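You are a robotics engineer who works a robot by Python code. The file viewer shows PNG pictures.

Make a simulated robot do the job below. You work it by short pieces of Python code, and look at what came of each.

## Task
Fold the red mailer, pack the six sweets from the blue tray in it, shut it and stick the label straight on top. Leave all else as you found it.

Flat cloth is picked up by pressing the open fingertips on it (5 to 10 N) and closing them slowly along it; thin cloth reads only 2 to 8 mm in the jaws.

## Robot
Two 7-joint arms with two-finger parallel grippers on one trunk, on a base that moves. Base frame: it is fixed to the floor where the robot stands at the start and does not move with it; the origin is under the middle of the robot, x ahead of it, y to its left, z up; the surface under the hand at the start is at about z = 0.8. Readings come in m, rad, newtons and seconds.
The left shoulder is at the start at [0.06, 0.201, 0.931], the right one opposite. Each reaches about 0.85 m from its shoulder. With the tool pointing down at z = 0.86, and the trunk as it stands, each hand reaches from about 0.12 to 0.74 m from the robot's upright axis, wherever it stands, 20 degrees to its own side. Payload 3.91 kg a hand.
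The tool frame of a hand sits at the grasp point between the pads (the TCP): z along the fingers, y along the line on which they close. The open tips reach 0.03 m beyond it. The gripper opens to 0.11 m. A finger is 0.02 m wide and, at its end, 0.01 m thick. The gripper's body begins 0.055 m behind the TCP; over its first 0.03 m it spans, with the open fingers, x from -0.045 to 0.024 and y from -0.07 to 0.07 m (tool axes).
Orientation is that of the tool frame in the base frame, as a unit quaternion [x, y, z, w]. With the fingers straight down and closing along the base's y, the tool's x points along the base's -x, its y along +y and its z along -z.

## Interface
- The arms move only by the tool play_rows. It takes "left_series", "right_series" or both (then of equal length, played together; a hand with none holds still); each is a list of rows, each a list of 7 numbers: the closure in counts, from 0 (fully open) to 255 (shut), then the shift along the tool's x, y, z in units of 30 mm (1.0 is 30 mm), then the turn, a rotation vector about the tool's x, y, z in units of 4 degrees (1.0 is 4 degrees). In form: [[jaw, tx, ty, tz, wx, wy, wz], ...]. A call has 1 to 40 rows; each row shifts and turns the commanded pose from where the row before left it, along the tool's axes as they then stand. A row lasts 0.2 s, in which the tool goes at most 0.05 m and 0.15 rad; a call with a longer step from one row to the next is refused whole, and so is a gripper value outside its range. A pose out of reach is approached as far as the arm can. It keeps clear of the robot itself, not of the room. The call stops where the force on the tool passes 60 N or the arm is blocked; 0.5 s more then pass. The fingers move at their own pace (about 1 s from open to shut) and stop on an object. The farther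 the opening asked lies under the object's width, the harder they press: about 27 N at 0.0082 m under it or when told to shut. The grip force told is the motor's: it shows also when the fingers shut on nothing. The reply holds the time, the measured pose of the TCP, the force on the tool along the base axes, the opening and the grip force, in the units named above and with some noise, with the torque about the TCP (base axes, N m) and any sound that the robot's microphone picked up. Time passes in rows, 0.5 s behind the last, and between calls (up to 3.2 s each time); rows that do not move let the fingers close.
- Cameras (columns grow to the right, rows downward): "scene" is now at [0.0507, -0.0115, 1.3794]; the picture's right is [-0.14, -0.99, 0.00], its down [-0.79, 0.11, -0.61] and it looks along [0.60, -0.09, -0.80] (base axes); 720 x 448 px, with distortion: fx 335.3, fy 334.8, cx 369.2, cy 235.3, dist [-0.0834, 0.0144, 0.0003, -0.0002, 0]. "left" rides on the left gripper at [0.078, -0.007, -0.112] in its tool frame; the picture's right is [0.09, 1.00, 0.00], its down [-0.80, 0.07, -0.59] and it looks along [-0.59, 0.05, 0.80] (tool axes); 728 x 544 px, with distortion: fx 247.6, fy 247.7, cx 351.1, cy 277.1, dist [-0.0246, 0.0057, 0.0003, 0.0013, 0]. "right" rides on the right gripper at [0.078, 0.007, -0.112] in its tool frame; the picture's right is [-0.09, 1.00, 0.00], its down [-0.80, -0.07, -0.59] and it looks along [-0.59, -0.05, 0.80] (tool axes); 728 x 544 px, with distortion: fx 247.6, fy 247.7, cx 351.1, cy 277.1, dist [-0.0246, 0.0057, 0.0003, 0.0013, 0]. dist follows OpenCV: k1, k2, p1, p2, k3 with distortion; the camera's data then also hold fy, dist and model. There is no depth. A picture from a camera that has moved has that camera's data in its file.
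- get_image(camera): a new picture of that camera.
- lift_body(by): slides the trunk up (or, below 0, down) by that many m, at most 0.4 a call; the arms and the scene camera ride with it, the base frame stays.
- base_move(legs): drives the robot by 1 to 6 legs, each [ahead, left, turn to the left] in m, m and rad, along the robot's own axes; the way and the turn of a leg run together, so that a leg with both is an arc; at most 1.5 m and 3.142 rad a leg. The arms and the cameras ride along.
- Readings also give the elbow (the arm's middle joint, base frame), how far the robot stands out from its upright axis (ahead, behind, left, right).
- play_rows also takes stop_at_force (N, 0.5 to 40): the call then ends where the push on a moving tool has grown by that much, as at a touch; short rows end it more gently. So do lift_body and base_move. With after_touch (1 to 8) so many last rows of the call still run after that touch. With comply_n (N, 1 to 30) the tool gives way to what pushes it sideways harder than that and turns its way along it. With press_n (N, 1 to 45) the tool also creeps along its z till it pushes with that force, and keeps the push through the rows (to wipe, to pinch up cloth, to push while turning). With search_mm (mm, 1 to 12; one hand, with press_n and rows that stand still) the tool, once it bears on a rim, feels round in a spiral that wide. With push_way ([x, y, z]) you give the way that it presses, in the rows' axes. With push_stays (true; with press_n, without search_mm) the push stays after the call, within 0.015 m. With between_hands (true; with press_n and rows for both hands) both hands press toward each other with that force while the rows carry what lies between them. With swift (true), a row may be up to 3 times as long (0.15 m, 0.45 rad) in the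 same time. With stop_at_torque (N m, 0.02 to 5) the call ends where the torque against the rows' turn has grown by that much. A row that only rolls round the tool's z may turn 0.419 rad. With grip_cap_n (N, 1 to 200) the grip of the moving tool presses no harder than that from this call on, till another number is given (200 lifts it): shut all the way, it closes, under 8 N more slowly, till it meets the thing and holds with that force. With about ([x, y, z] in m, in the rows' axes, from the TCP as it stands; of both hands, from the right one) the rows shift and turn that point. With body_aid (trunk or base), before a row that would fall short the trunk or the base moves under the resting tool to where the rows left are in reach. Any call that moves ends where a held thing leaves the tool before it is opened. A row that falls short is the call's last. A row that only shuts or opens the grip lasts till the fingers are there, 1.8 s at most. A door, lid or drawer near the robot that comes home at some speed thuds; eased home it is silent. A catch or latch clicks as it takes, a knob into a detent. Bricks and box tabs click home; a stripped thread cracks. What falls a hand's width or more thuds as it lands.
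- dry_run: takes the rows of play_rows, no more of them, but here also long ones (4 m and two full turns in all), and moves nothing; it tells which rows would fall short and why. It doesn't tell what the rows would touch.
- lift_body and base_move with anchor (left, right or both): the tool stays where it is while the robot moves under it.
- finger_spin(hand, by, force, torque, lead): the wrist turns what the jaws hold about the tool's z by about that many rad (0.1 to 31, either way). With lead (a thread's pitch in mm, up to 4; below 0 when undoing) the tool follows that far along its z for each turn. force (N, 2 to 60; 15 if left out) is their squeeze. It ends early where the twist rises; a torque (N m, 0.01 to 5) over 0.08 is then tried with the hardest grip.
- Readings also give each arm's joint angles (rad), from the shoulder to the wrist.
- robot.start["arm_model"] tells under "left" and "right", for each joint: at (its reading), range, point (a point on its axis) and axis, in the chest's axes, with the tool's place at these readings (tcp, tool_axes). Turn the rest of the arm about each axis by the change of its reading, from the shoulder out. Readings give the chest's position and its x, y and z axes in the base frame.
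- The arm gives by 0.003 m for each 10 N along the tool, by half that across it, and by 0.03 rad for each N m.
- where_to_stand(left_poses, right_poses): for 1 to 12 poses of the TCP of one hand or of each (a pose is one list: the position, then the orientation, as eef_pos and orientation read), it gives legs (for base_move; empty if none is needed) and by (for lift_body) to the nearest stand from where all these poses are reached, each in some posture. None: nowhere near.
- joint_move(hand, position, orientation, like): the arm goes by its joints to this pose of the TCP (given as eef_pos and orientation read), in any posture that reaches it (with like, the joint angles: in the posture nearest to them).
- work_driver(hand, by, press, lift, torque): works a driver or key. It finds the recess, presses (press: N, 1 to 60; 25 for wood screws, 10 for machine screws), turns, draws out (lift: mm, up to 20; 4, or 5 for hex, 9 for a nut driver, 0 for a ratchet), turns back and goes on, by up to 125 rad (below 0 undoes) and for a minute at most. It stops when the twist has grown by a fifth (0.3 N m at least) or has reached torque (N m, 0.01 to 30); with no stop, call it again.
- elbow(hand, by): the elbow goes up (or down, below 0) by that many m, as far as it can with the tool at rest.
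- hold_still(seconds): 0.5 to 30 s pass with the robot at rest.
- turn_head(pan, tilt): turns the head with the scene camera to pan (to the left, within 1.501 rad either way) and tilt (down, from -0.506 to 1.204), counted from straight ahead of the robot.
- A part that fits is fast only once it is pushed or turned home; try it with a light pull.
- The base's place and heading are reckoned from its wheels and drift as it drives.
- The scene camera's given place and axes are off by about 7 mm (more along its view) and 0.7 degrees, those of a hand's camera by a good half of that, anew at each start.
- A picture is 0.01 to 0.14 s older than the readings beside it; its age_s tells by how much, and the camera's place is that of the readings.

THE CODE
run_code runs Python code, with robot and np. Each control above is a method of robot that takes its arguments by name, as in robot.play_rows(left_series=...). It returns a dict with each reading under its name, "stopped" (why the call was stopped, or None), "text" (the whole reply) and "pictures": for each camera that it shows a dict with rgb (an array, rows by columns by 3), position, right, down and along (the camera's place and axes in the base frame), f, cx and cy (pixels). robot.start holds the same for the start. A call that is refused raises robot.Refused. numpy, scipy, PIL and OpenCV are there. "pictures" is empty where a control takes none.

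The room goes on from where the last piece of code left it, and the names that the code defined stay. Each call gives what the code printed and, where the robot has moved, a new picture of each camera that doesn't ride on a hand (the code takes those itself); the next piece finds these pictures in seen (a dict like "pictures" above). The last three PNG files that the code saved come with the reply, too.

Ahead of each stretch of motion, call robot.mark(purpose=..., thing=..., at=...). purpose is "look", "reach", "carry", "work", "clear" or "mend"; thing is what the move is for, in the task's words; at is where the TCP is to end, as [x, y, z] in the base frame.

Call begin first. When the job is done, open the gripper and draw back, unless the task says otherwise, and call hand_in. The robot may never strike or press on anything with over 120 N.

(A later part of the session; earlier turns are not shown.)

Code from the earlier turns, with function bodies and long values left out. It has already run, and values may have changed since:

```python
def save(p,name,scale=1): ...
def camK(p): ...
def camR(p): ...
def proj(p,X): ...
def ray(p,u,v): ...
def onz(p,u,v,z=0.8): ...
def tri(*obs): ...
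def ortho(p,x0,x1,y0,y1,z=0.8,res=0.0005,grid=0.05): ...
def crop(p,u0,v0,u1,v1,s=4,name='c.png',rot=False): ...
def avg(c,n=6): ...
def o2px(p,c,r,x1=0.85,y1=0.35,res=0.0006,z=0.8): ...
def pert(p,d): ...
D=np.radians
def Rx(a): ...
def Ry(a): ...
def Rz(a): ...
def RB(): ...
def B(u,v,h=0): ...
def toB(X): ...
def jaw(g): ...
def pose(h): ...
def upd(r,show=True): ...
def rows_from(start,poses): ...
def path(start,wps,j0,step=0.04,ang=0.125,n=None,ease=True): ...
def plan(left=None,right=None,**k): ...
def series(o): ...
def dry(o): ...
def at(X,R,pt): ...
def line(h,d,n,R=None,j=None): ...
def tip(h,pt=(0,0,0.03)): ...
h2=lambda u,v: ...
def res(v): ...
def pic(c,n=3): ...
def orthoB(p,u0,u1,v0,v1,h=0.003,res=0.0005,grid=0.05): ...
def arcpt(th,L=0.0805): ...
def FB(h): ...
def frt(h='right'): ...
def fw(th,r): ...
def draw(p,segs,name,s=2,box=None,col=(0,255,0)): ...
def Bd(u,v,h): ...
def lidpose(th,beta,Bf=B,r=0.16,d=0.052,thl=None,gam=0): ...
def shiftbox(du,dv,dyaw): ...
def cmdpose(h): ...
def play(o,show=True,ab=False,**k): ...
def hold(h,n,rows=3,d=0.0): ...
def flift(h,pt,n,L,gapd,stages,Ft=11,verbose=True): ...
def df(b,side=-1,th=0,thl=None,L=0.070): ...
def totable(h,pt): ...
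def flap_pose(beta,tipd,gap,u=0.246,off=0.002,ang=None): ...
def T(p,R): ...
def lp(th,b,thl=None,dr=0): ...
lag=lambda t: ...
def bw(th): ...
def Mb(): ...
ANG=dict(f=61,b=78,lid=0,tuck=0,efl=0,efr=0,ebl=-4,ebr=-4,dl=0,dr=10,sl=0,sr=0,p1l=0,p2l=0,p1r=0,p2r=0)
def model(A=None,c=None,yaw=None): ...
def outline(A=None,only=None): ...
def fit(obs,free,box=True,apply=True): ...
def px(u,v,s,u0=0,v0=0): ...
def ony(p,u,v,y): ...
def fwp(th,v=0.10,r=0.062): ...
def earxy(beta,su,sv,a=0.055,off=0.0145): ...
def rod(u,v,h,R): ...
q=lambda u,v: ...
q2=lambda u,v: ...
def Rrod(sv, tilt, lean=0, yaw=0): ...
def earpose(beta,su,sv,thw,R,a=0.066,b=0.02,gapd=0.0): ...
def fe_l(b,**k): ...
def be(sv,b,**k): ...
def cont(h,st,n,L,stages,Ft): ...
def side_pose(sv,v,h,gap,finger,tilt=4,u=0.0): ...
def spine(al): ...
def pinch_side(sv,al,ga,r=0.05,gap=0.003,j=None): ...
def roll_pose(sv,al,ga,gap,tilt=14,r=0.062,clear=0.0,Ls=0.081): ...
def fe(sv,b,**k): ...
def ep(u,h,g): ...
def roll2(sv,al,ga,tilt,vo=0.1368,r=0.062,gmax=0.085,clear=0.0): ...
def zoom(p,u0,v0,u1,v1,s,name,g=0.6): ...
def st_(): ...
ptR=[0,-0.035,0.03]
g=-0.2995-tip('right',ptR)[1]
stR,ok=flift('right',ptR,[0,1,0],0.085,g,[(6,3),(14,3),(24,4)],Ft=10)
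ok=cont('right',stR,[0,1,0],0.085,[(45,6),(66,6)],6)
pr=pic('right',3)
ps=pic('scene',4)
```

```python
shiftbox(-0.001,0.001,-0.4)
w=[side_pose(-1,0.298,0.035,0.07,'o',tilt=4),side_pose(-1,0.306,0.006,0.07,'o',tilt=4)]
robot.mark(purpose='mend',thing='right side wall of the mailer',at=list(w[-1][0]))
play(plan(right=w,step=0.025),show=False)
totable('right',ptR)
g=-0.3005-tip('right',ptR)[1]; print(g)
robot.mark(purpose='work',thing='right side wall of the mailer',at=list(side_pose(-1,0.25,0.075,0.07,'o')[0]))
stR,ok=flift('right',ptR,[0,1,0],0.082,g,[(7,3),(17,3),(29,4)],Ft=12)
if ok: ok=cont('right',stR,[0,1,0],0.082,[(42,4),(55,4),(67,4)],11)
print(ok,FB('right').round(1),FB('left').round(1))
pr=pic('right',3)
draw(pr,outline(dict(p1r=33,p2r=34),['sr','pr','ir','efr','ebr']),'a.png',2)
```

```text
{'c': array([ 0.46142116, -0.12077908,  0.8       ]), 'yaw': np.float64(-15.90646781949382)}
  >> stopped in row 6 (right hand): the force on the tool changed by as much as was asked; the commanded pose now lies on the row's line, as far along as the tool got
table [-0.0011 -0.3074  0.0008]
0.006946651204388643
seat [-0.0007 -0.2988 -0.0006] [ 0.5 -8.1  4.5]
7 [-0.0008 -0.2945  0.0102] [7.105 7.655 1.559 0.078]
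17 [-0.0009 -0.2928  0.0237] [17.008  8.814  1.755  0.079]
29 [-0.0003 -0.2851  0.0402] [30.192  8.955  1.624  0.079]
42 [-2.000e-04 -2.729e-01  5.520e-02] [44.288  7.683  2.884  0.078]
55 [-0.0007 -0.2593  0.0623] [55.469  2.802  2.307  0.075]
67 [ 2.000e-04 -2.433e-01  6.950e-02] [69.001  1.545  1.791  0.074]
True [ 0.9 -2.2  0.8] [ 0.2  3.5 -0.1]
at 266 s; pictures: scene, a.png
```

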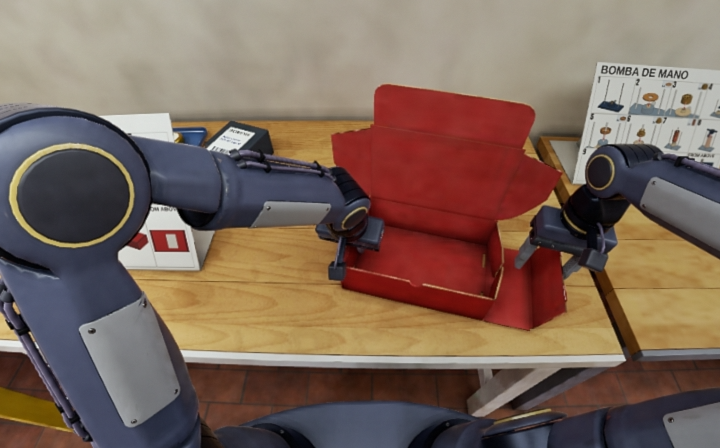

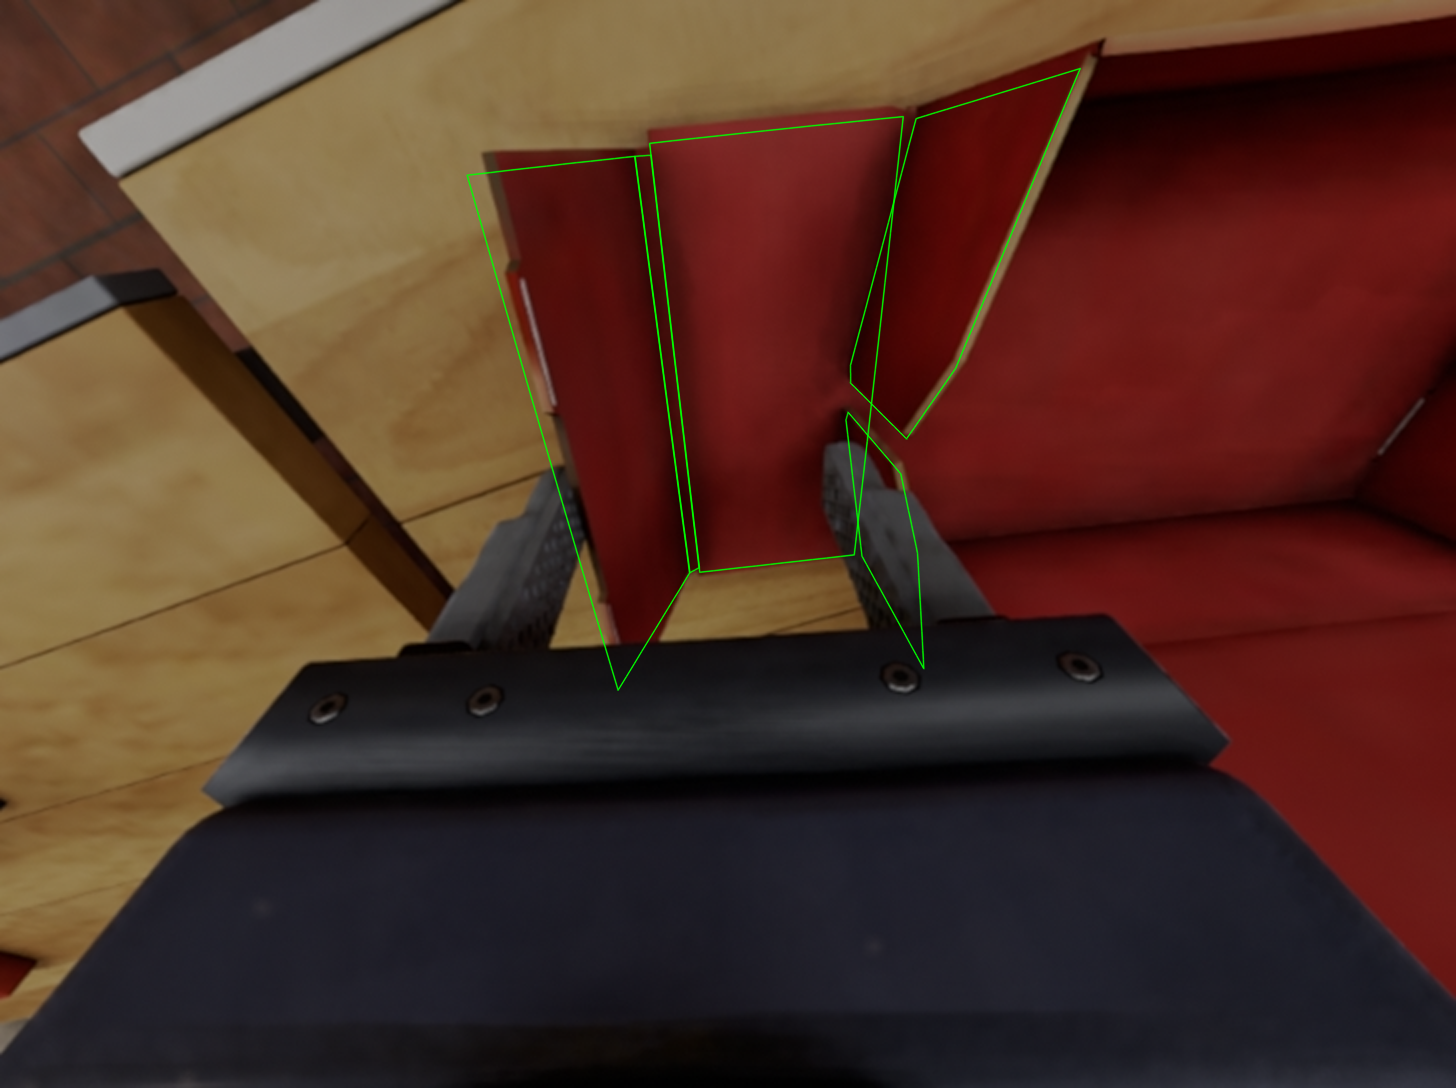

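```python
t=tip('right',ptR); v0,h0=-t[1],t[2]
rows=[]
X1=spine(0)+0.05*np.array([np.cos(D(68)),np.sin(D(68))])+0.0015*np.array([np.sin(D(68)),-np.cos(D(68))])+[0.001,0]
for i in range(1,9):
    s=i/8; s2=min(1,s*1.3)
    rows.append(side_pose(-1,v0+(X1[0]-v0)*s2,h0+(X1[1]-h0)*s2,0.07+(0.003-0.07)*s,'o',tilt=4+18*s,u=-0.001))
rows+=[(rows[-1][0],rows[-1][1],255)]*3
robot.mark(purpose='reach',thing='right inner wall of the mailer',at=list(rows[-1][0]))
play({'right':rows},grip_cap_n=200); print(FB('right').round(1))
def ps_(al):
    p,R,j=pinch_side(-1,al,68+al*31/90,j=255); return p-[0,0,0.002*al/86]+RB()@[-0.001,-0.001*(1-al/86),0],R,255
robot.mark(purpose='work',thing='right side wall of the mailer',at=list(ps_(86)[0]))
play({'right':[ps_(a) for a in (3,9,17,26,35,44,53,61,67,70)]}); print(FB('right').round(1),FB('left').round(1))
pr=pic('right',3)
draw(pr,outline(dict(sr=70,p1r=11,p2r=11),['sr','pr','ir','f']),'a.png',2)
```

```text
t 269.4 stopped: None
  left p [0.4944 0.0058 0.8394] box [-0.003   0.1308  0.0394] z [ 0.332  0.002 -0.943] y [0.001 1.    0.003] F [-0.4, 0.1, 0.4] T [-0.13, 0.13, -0.05] gap 0.0089 26.7
  right p [ 0.3931 -0.3583  0.8737] box [-0.0006 -0.2472  0.0737] z [ 0.     0.38  -0.925] y [0.    0.925 0.38 ] F [0.6, 0.5, -0.4] T [0.12, -0.02, -0.05] gap 0.0021 27.0
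  >> right joints allow a turn about the tool's z of: [3.142, -3.84]
[ 0.4  0.6 -0.4]
t 272.0 stopped: None
  left p [0.4943 0.0062 0.8398] box [-0.0032  0.1311  0.0398] z [ 0.333 -0.005 -0.943] y [ 0.     1.    -0.005] F [-0.6, 2.1, -0.5] T [-0.3, 0.17, -0.12] gap 0.0089 27.0
  right p [ 0.4178 -0.2733  0.9584] box [-1.000e-04 -1.586e-01  1.584e-01] z [ 0.    -0.044 -0.999] y [-0.001  0.999 -0.044] F [-0.4, -1.1, -0.9] T [-0.13, -0.06, 0.03] gap 0.0021 27.2
  >> right joints allow a turn about the tool's z of: [2.443, -4.189]
[-0.1 -1.2 -0.9] [-1.2  1.9 -0.5]
at 272 s; pictures: scene, a.png
```

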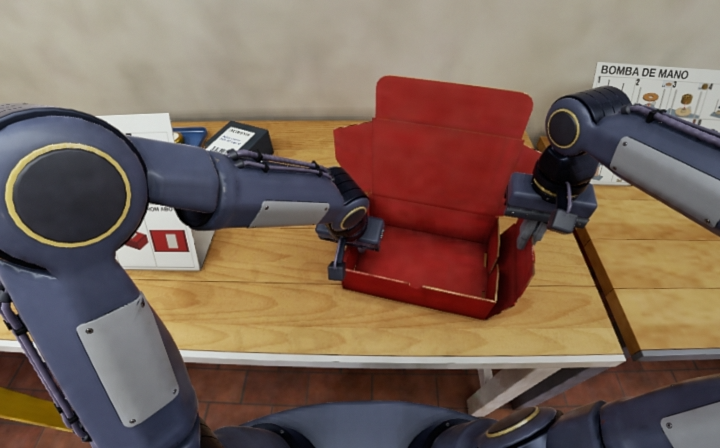

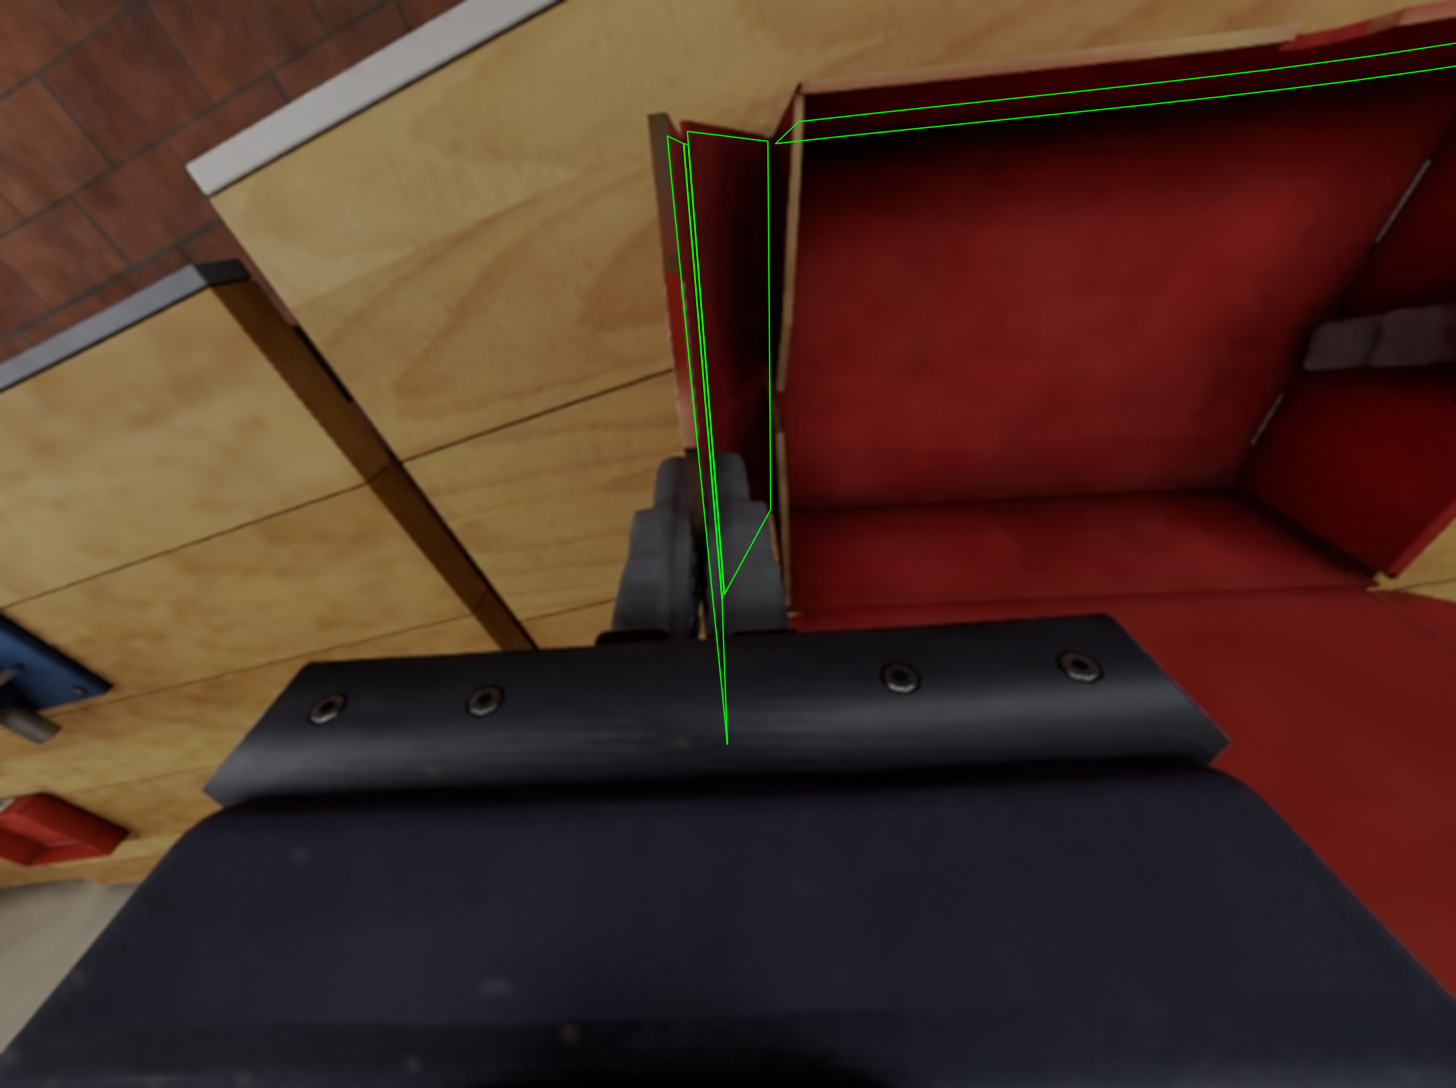

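```python
ps=pic('scene',4); pl=pic('left',3)
A=dict(sr=70,p1r=11,p2r=11,efr=87,ebr=87)
draw(ps,outline(A,['f','b','sr','ir','base','efr','ebr','lid','tuck']),'a.png',4,(300,60,580,340))
draw(pl,outline(A,['f','b','base','sl','il','efr','ebr']),'b.png',2)
draw(pr,outline(A,['f','b','base','il','slotl','efr','ebr']),'c.png',2)
```

```text
at 272 s; pictures: a.png, b.png, c.png
```

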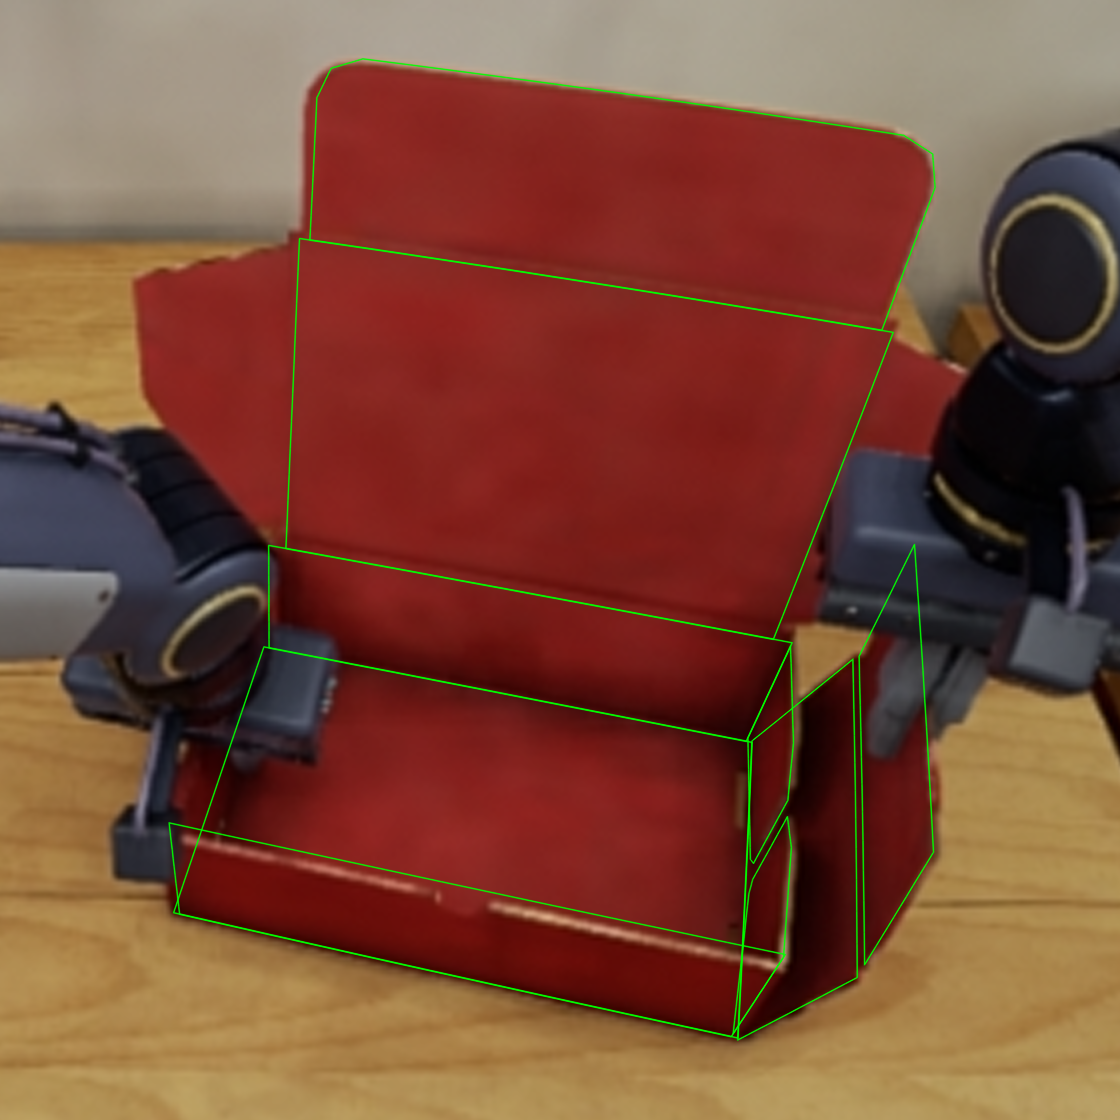

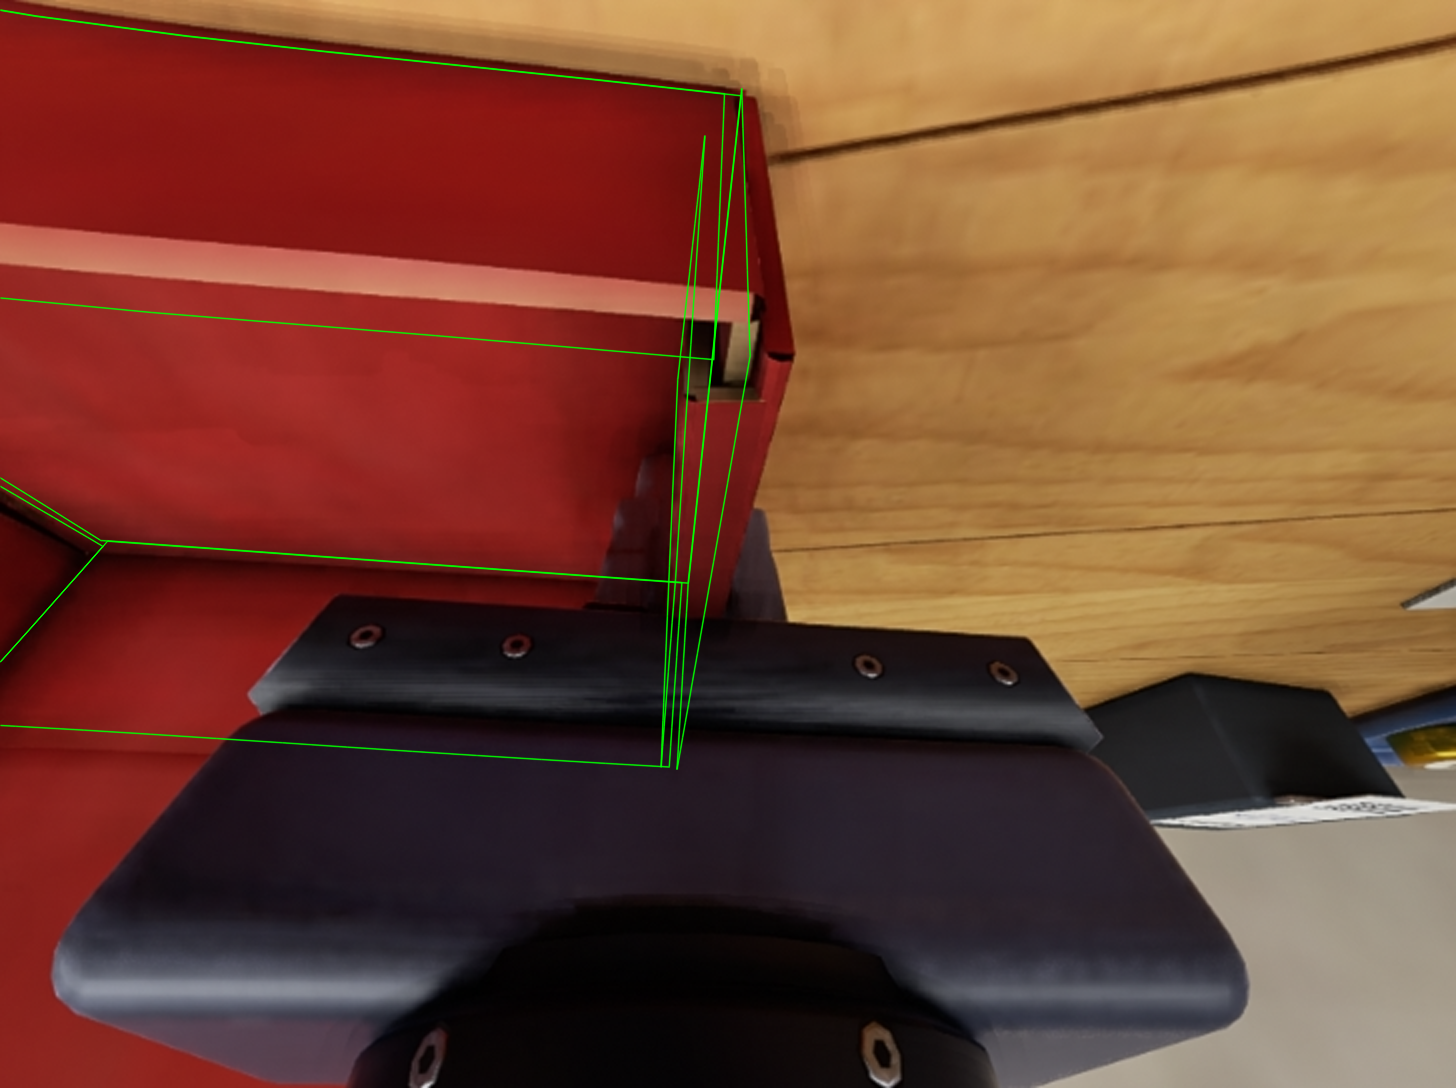

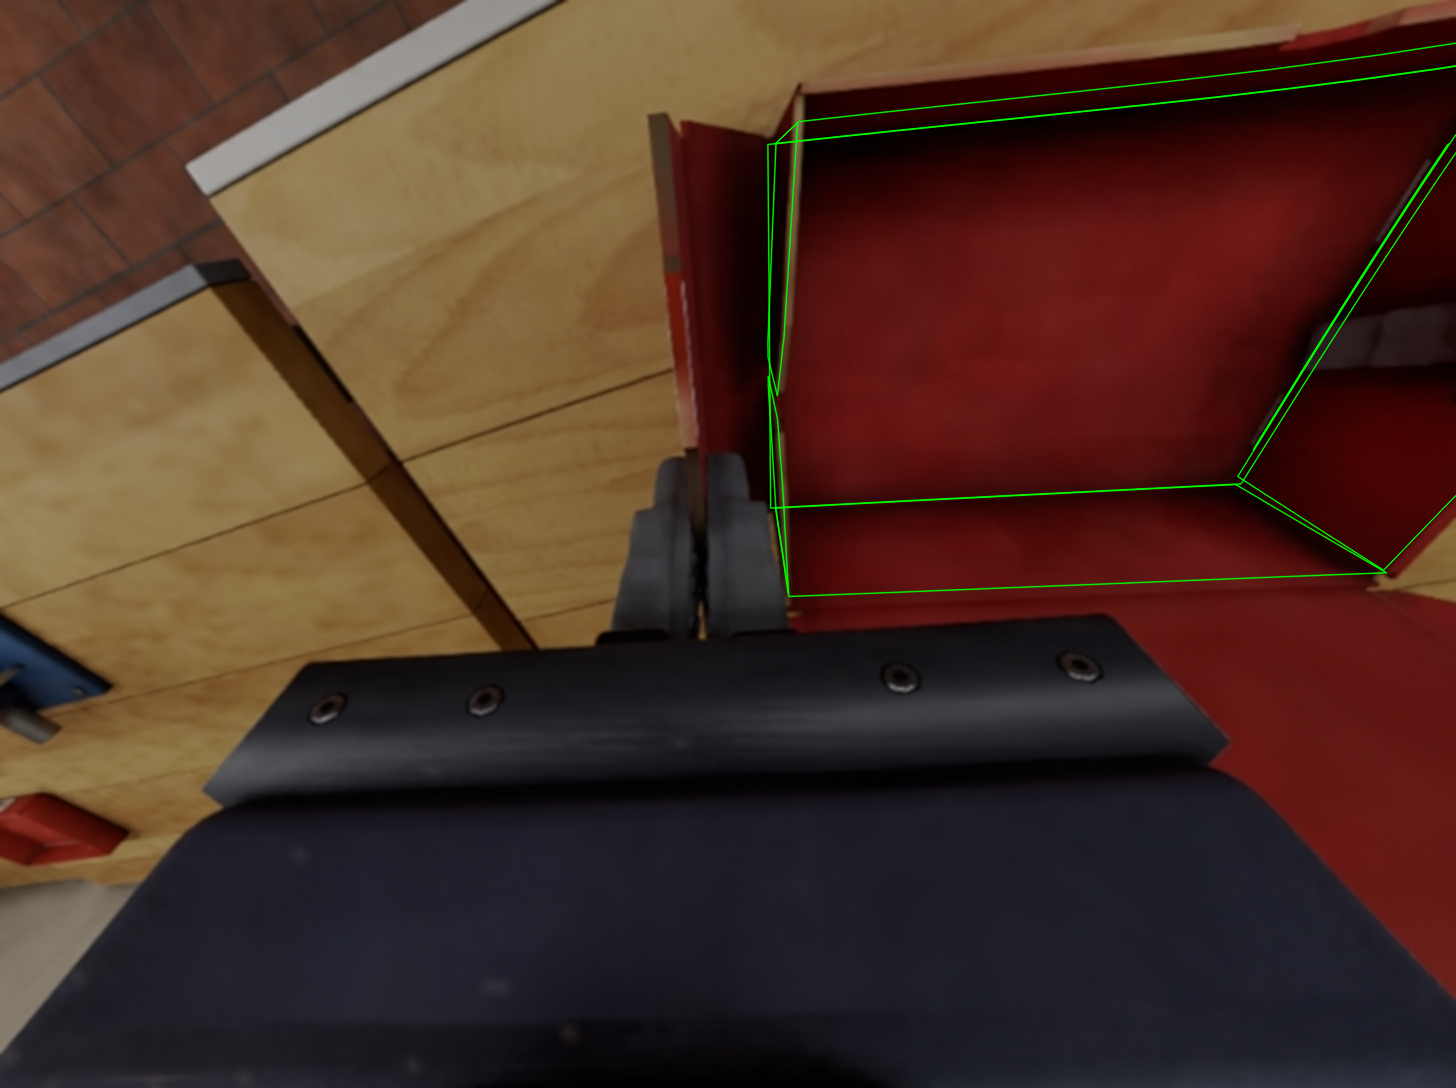

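```python
play({'right':[ps_(a) for a in (74,80,85,87)]}); print(FB('right').round(1),FB('left').round(1))
w=[side_pose(-1,0.165,0.131,0.03,'o',tilt=2),side_pose(-1,0.225,0.122,0.065,'o',tilt=9),side_pose(-1,0.275,0.135,0.085,'o',tilt=13),side_pose(-1,0.225,0.165,0.085,'i',tilt=14)]
o=plan(right=w,step=0.03); print(len(o['right']))
robot.mark(purpose='reach',thing='right inner wall of the mailer',at=list(w[-1][0]))
play(o)
pr=pic('right',3); ps=pic('scene',3)
A=dict(sr=43,p1r=9,p2r=9)
draw(pr,outline(A,['sr','pr','ir']),'a.png',2); draw(ps,outline(A,['sr','pr','ir']),'b.png',6,(460,190,620,340))
```

```text
t 273.3 stopped: None
  left p [0.4933 0.0065 0.8382] box [-0.0042  0.1311  0.0382] z [ 0.335 -0.004 -0.942] y [ 0.004  1.    -0.002] F [0.2, 1.7, 1.0] T [-0.31, 0.15, -0.16] gap 0.0089 27.6
  right p [ 0.4244 -0.2411  0.9614] box [-0.0026 -0.1259  0.1614] z [ 0.001 -0.137 -0.991] y [ 0.004  0.991 -0.137] F [1.0, -2.1, -2.2] T [-0.14, -0.02, -0.02] gap 0.0021 27.0
  >> right joints allow a turn about the tool's z of: [2.269, -4.189]
[ 1.5 -1.7 -2.2] [-0.3  1.7  1. ]
8
t 275.2 stopped: None
  left p [0.4937 0.005  0.8384] box [-0.0034  0.1298  0.0384] z [ 0.33   0.002 -0.944] y [0.001 1.    0.003] F [0.9, 0.2, 0.9] T [-0.03, 0.25, -0.01] gap 0.0089 27.6
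  right p [ 0.3869 -0.3848  0.9839] box [ 0.0007 -0.2743  0.1839] z [ 0.001  0.245 -0.97 ] y [-0.007  0.97   0.245] F [0.0, 0.6, -0.4] T [0.02, -0.02, 0.01] gap 0.085 0.0
  >> right joints allow a turn about the tool's z of: [3.665, -2.793]
at 275 s; pictures: scene, a.png, b.png
```

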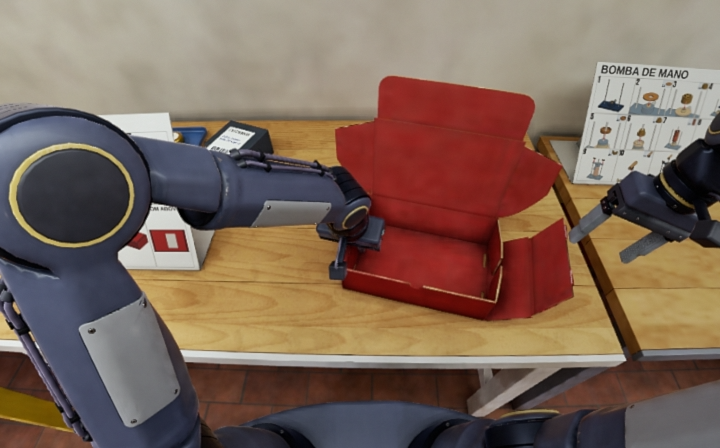

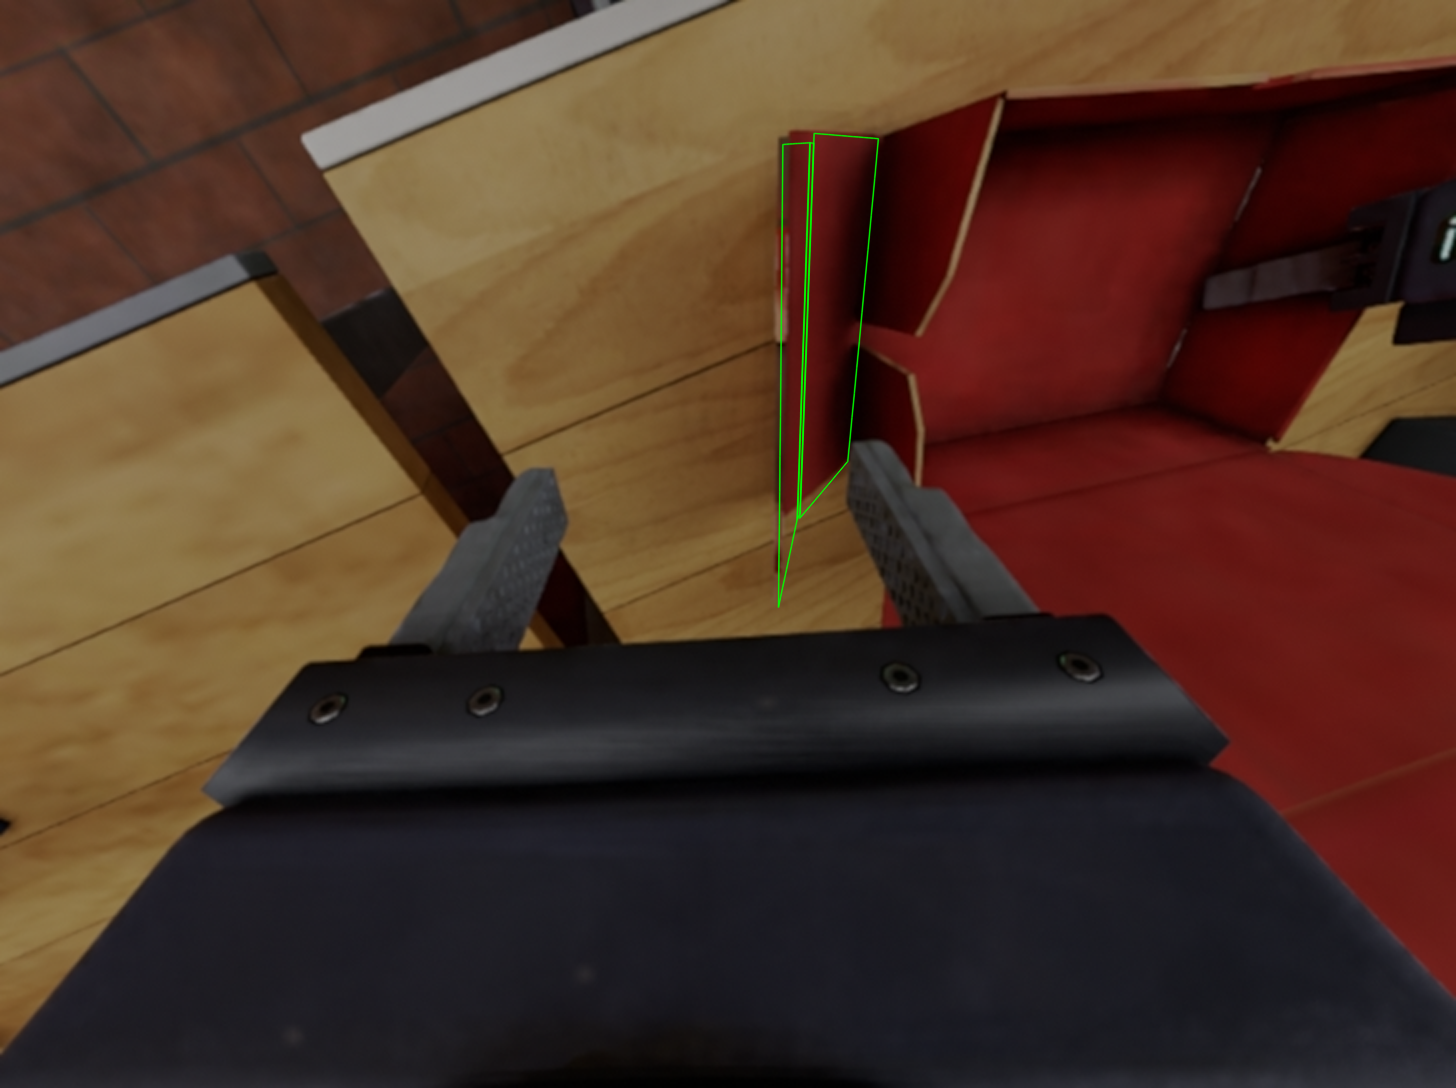

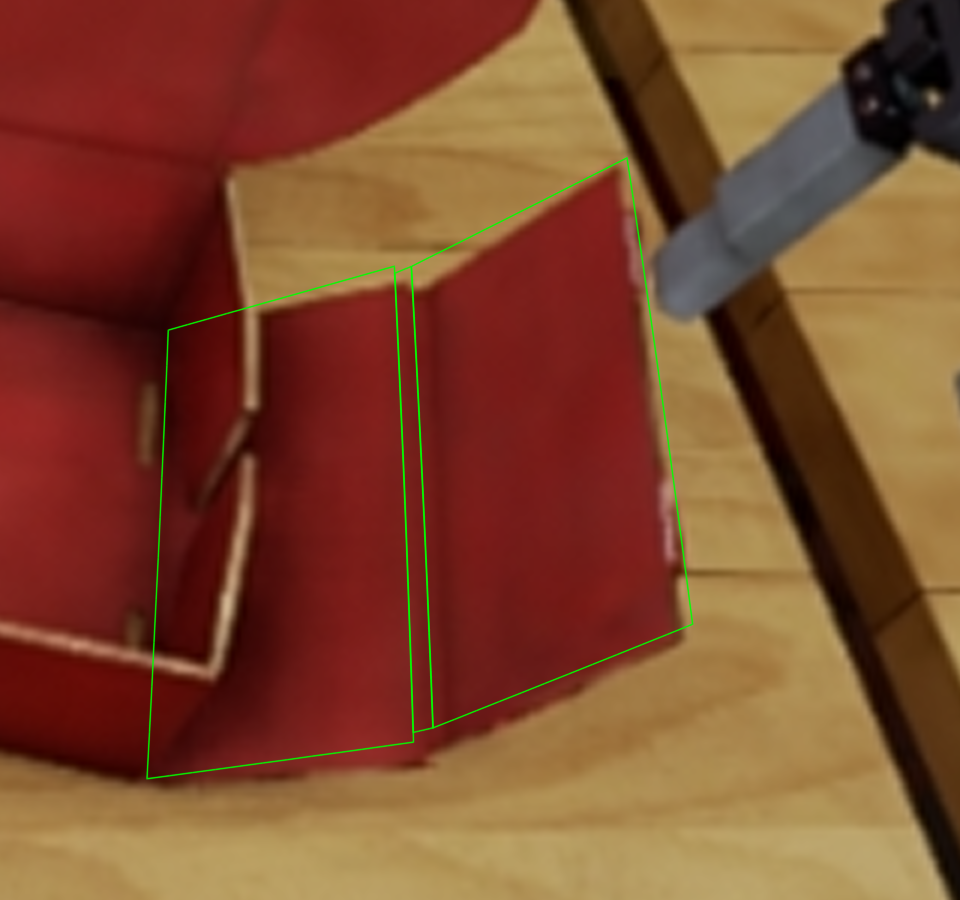

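```python
obs=[(ps,'sr',1,*px(433,764,6,460,190)),(ps,'ir',1,*px(686,637,6,460,190)),(ps,'ir',2,*px(622,165,6,460,190)),(pr,'sr',1,*px(791,131,2)),(pr,'ir',1,*px(783,138,2))]
ANG.update(sr=32,p1r=15,p2r=15)
fit(obs,['sr','p2r'],box=False,apply=False)
w=[side_pose(-1,0.262,0.145,0.085,'i',tilt=21),roll_pose(-1,32,62,.085,tilt=27,clear=0.009)]
o1=plan(right=w,step=0.03)
seq=[(32,63,27),(36,73,22),(41,83,17),(46,92,14),(53,103,14),(60,115,14),(67,127,14),(73,139,14),(79,151,14),(84,163,14)]
o2={'right':path(o1['right'][-1][:2],[roll_pose(-1,a,g,.085,tilt=t) for a,g,t in seq],jaw(0.085),step=0.013)}
for p,R,j in o1['right']+o2['right']:
    g=0.11*(1-j/255); print(toB(p+R@[0,g/2+.01,.03]).round(3),toB(p+R@[0,-g/2-.01,.03]).round(3))
dry({'right':o1['right']+o2['right']})
```

```text
{'sr': np.float64(36.3), 'p2r': np.float64(15.6)} [0. 0. 0.] res [-1.3 -1.1 -1.  -1.2 -0.8  0.   0.5  2.9 -0.1  3.8]
[ 0.    -0.227  0.165] [ 0.001 -0.328  0.137]
[ 0.    -0.245  0.158] [ 0.    -0.345  0.125]
[ 0.    -0.253  0.144] [ 0.    -0.35   0.106]
[-0.    -0.251  0.124] [-0.    -0.347  0.081]
[ 0.    -0.246  0.106] [ 0.   -0.34  0.06]
[ 0.    -0.242  0.096] [ 0.    -0.336  0.049]
[ 0.    -0.238  0.098] [ 0.    -0.332  0.051]
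[-0.    -0.231  0.103] [-0.    -0.325  0.056]
[-0.    -0.223  0.109] [-0.    -0.32   0.068]
[ 0.    -0.214  0.115] [ 0.    -0.313  0.079]
[ 0.    -0.205  0.119] [ 0.    -0.306  0.089]
[ 0.    -0.195  0.124] [ 0.    -0.297  0.097]
[ 0.    -0.184  0.128] [ 0.    -0.286  0.103]
[ 0.    -0.172  0.132] [ 0.    -0.274  0.106]
[ 0.    -0.159  0.134] [ 0.    -0.261  0.108]
[-0.    -0.147  0.135] [ 0.    -0.249  0.109]
[ 0.    -0.134  0.134] [ 0.    -0.236  0.108]
[-0.    -0.122  0.132] [ 0.    -0.224  0.107]
[-0.    -0.11   0.128] [ 0.    -0.212  0.103]
[-0.    -0.098  0.123] [ 0.    -0.2    0.098]
[-0.    -0.088  0.117] [-0.    -0.19   0.091]
[ 0.    -0.081  0.11 ] [ 0.    -0.182  0.085]
[-0.    -0.077  0.107] [ 0.    -0.179  0.082]
every row is in reach
at 275 s; pictures: scene
```

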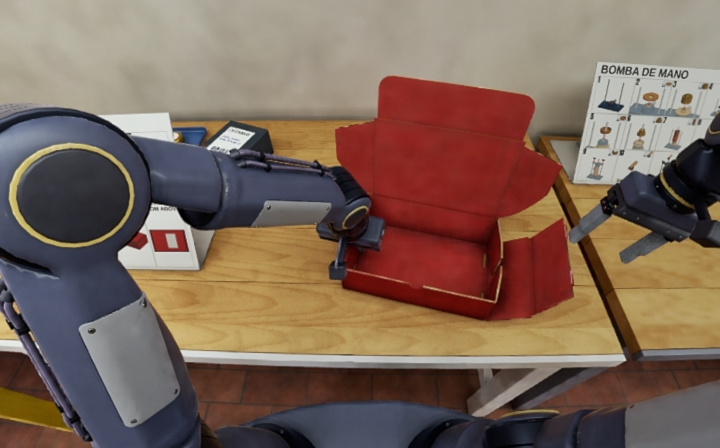

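```python
w=[side_pose(-1,0.254,0.148,0.085,'i',tilt=19),roll_pose(-1,36,67,.085,tilt=23,clear=0.008)]
o1=plan(right=w,step=0.03)
seq=[(36,67,23),(41,79,18),(46,92,14),(53,103,14),(60,115,14),(67,127,14),(73,139,14),(79,151,14),(84,163,14)]
o2={'right':path(o1['right'][-1][:2],[roll_pose(-1,a,g,.085,tilt=t) for a,g,t in seq],jaw(0.085),step=0.013)}
robot.mark(purpose='work',thing='right side wall of the mailer',at=list(o2['right'][-1][0]))
play({'right':o1['right']+o2['right']}); print(FB('right').round(1),FB('left').round(1))
pr=pic('right',2); ps=pic('scene',2)
A=dict(sr=84,p1r=40,p2r=39,f=86,b=87)
draw(pr,outline(A,['sr','pr','ir','f','b']),'a.png',2)
draw(ps,outline(A,['sr','pr','ir','f','b']),'b.png',4,(320,130,600,340))
```

```text
t 279.7 stopped: None
  left p [0.4936 0.0054 0.8384] box [-0.0036  0.1302  0.0384] z [ 0.33   0.004 -0.944] y [0.001 1.    0.004] F [-1.0, 2.1, 0.7] T [-0.07, 0.06, -0.04] gap 0.0089 27.2
  right p [ 0.4249 -0.2522  0.9229] box [ 0.0009 -0.1364  0.1229] z [-0.003  0.24  -0.971] y [0.006 0.971 0.24 ] F [0.1, -1.6, 1.9] T [0.05, -0.01, -0.03] gap 0.085 0.2
  >> right joints allow a turn about the tool's z of: [2.618, -4.189]
[ 0.5 -1.5  1.9] [-1.5  1.7  0.7]
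at 280 s; pictures: scene, a.png, b.png
```

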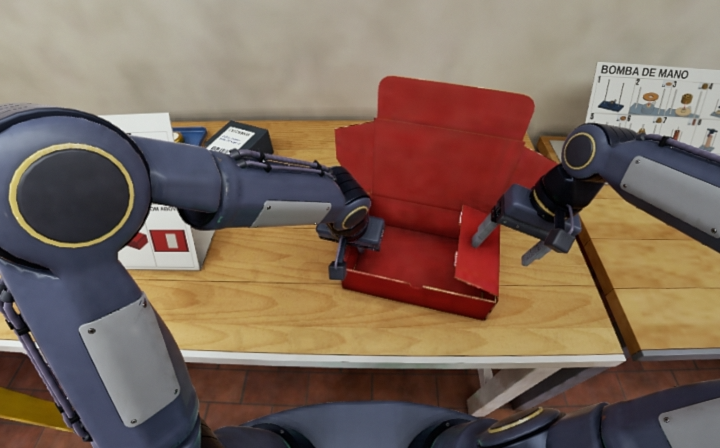

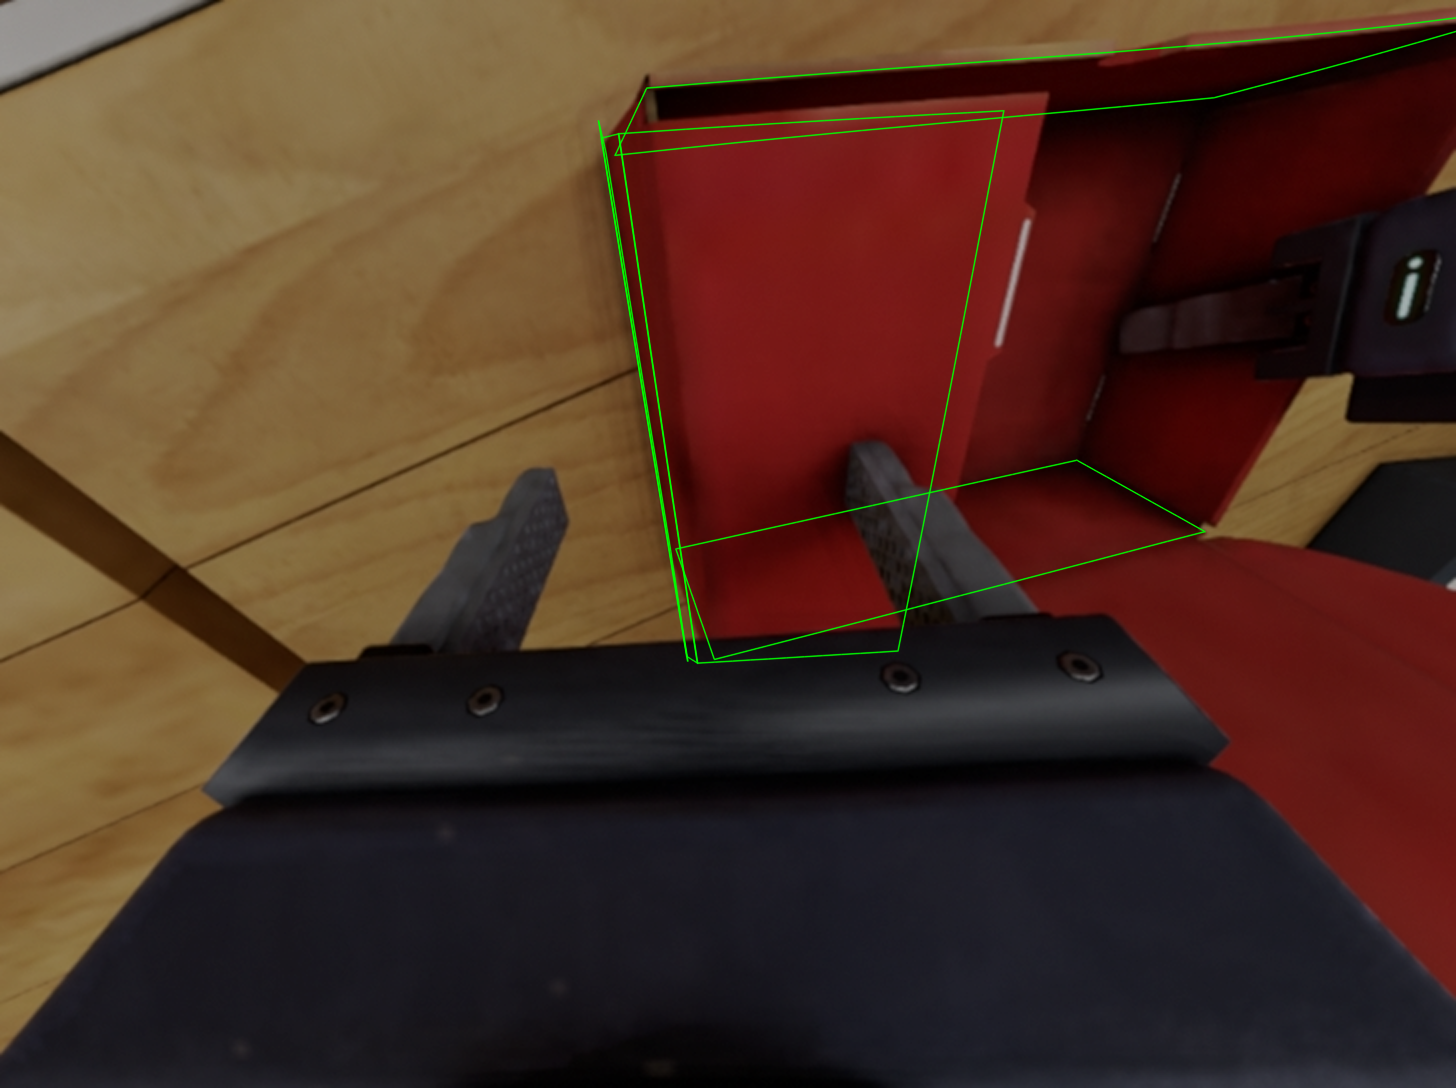

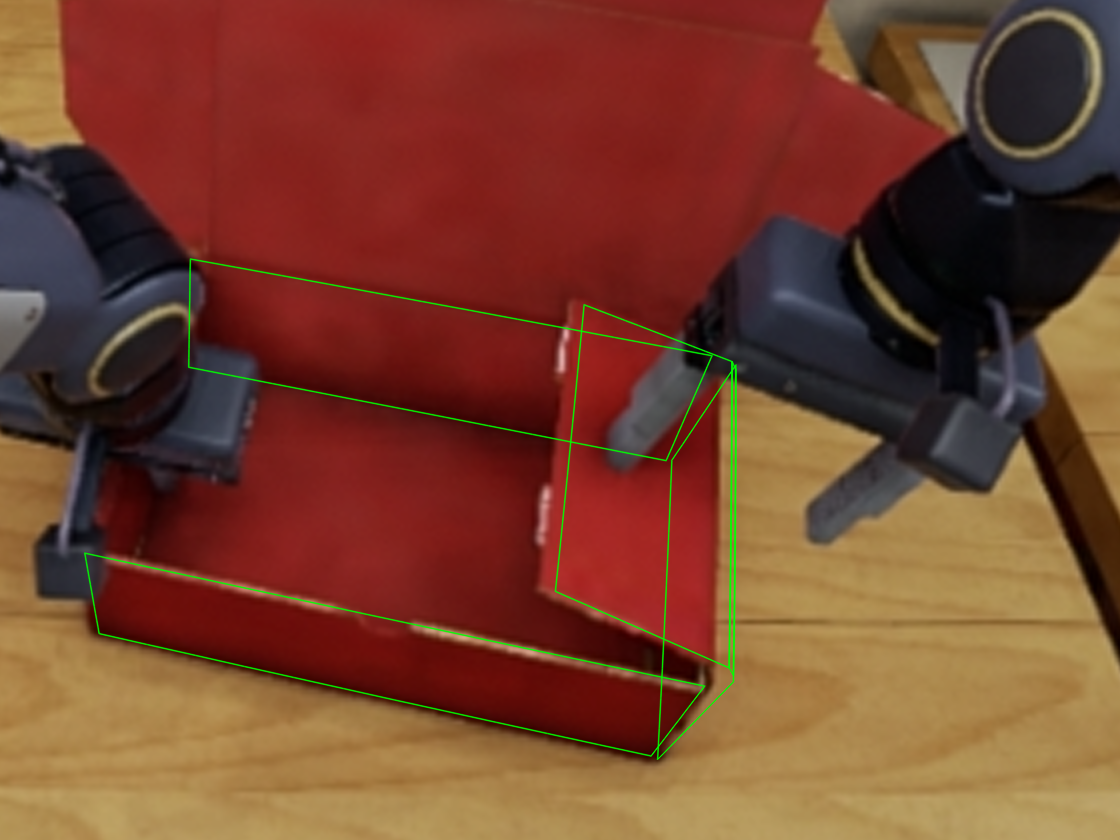

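```python
rows=[roll_pose(-1,89.5,168,.081,r=.0555),roll_pose(-1,89.5,175,.075,r=.056),roll_pose(-1,89.5,182,.069,r=.056),roll_pose(-1,89.5,189,.063,r=.0565),roll2(-1,89.5,197,14,0.1378,r=.057),roll2(-1,89.5,205,14,0.1372,r=.057),roll2(-1,89.5,213,14,0.1368,r=.057)]
rows+=[roll2(-1,89.5,g,t,0.1365,r=.058) for g,t in [(221,13.5),(229,12.5),(237,11),(244,9),(251,7),(257,5)]]
for p,R,j in rows:
    g=0.11*(1-j/255); print(round(g,4),toB(p+R@[0,g/2,.03]).round(4),toB(p+R@[0,-g/2,.03]).round(4))
print(tip('right',[0,0.0425,0.03]))
robot.mark(purpose='work',thing='right inner wall of the mailer',at=list(rows[-1][0]))
r=play({'right':rows},stop_at_force=12); print(FB('right').round(1),FB('left').round(1))
pr=pic('right',2); save(pr,'a.png',2)
```

```text
0.081 [-0.     -0.0838  0.0986] [-0.     -0.1624  0.079 ]
0.075 [-0.     -0.0819  0.0927] [ 0.     -0.1547  0.0745]
0.069 [-0.     -0.0812  0.0865] [-0.     -0.1482  0.0698]
0.063 [ 0.     -0.0807  0.0802] [ 0.     -0.1418  0.0649]
0.0585 [-0.     -0.081   0.0729] [ 0.     -0.1378  0.0587]
0.0561 [-0.     -0.0828  0.0658] [-0.     -0.1372  0.0522]
0.053 [-0.     -0.0854  0.0589] [-0.     -0.1368  0.0461]
0.0496 [-0.     -0.0882  0.0518] [ 0.     -0.1365  0.0402]
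0.0448 [ 0.     -0.0928  0.0457] [ 0.     -0.1365  0.036 ]
0.0391 [ 0.     -0.0982  0.0403] [ 0.     -0.1365  0.0329]
0.0334 [-0.     -0.1035  0.0363] [-0.     -0.1365  0.031 ]
0.0274 [-0.     -0.1093  0.0329] [ 0.     -0.1365  0.0295]
0.022 [-0.     -0.1146  0.0306] [ 0.     -0.1365  0.0286]
[ 0.00105125 -0.08794051  0.10397691]
t 283.3 stopped: None
  left p [0.4934 0.0051 0.8385] box [-0.0037  0.1298  0.0385] z [ 0.328  0.004 -0.945] y [0.    1.    0.004] F [-1.1, -0.4, 1.4] T [-0.08, 0.02, 0.03] gap 0.0089 26.9
  right p [ 0.4267 -0.2418  0.8611] box [-0.0002 -0.1259  0.0611] z [-0.001  0.095 -0.996] y [-0.002  0.996  0.095] F [-0.6, 2.4, 5.9] T [0.04, 0.0, 0.0] gap 0.0227 7.4
  >> right joints allow a turn about the tool's z of: [2.443, -4.189]
[-1.2  2.1  5.9] [-0.9 -0.7  1.4]
at 284 s; pictures: scene, a.png
```

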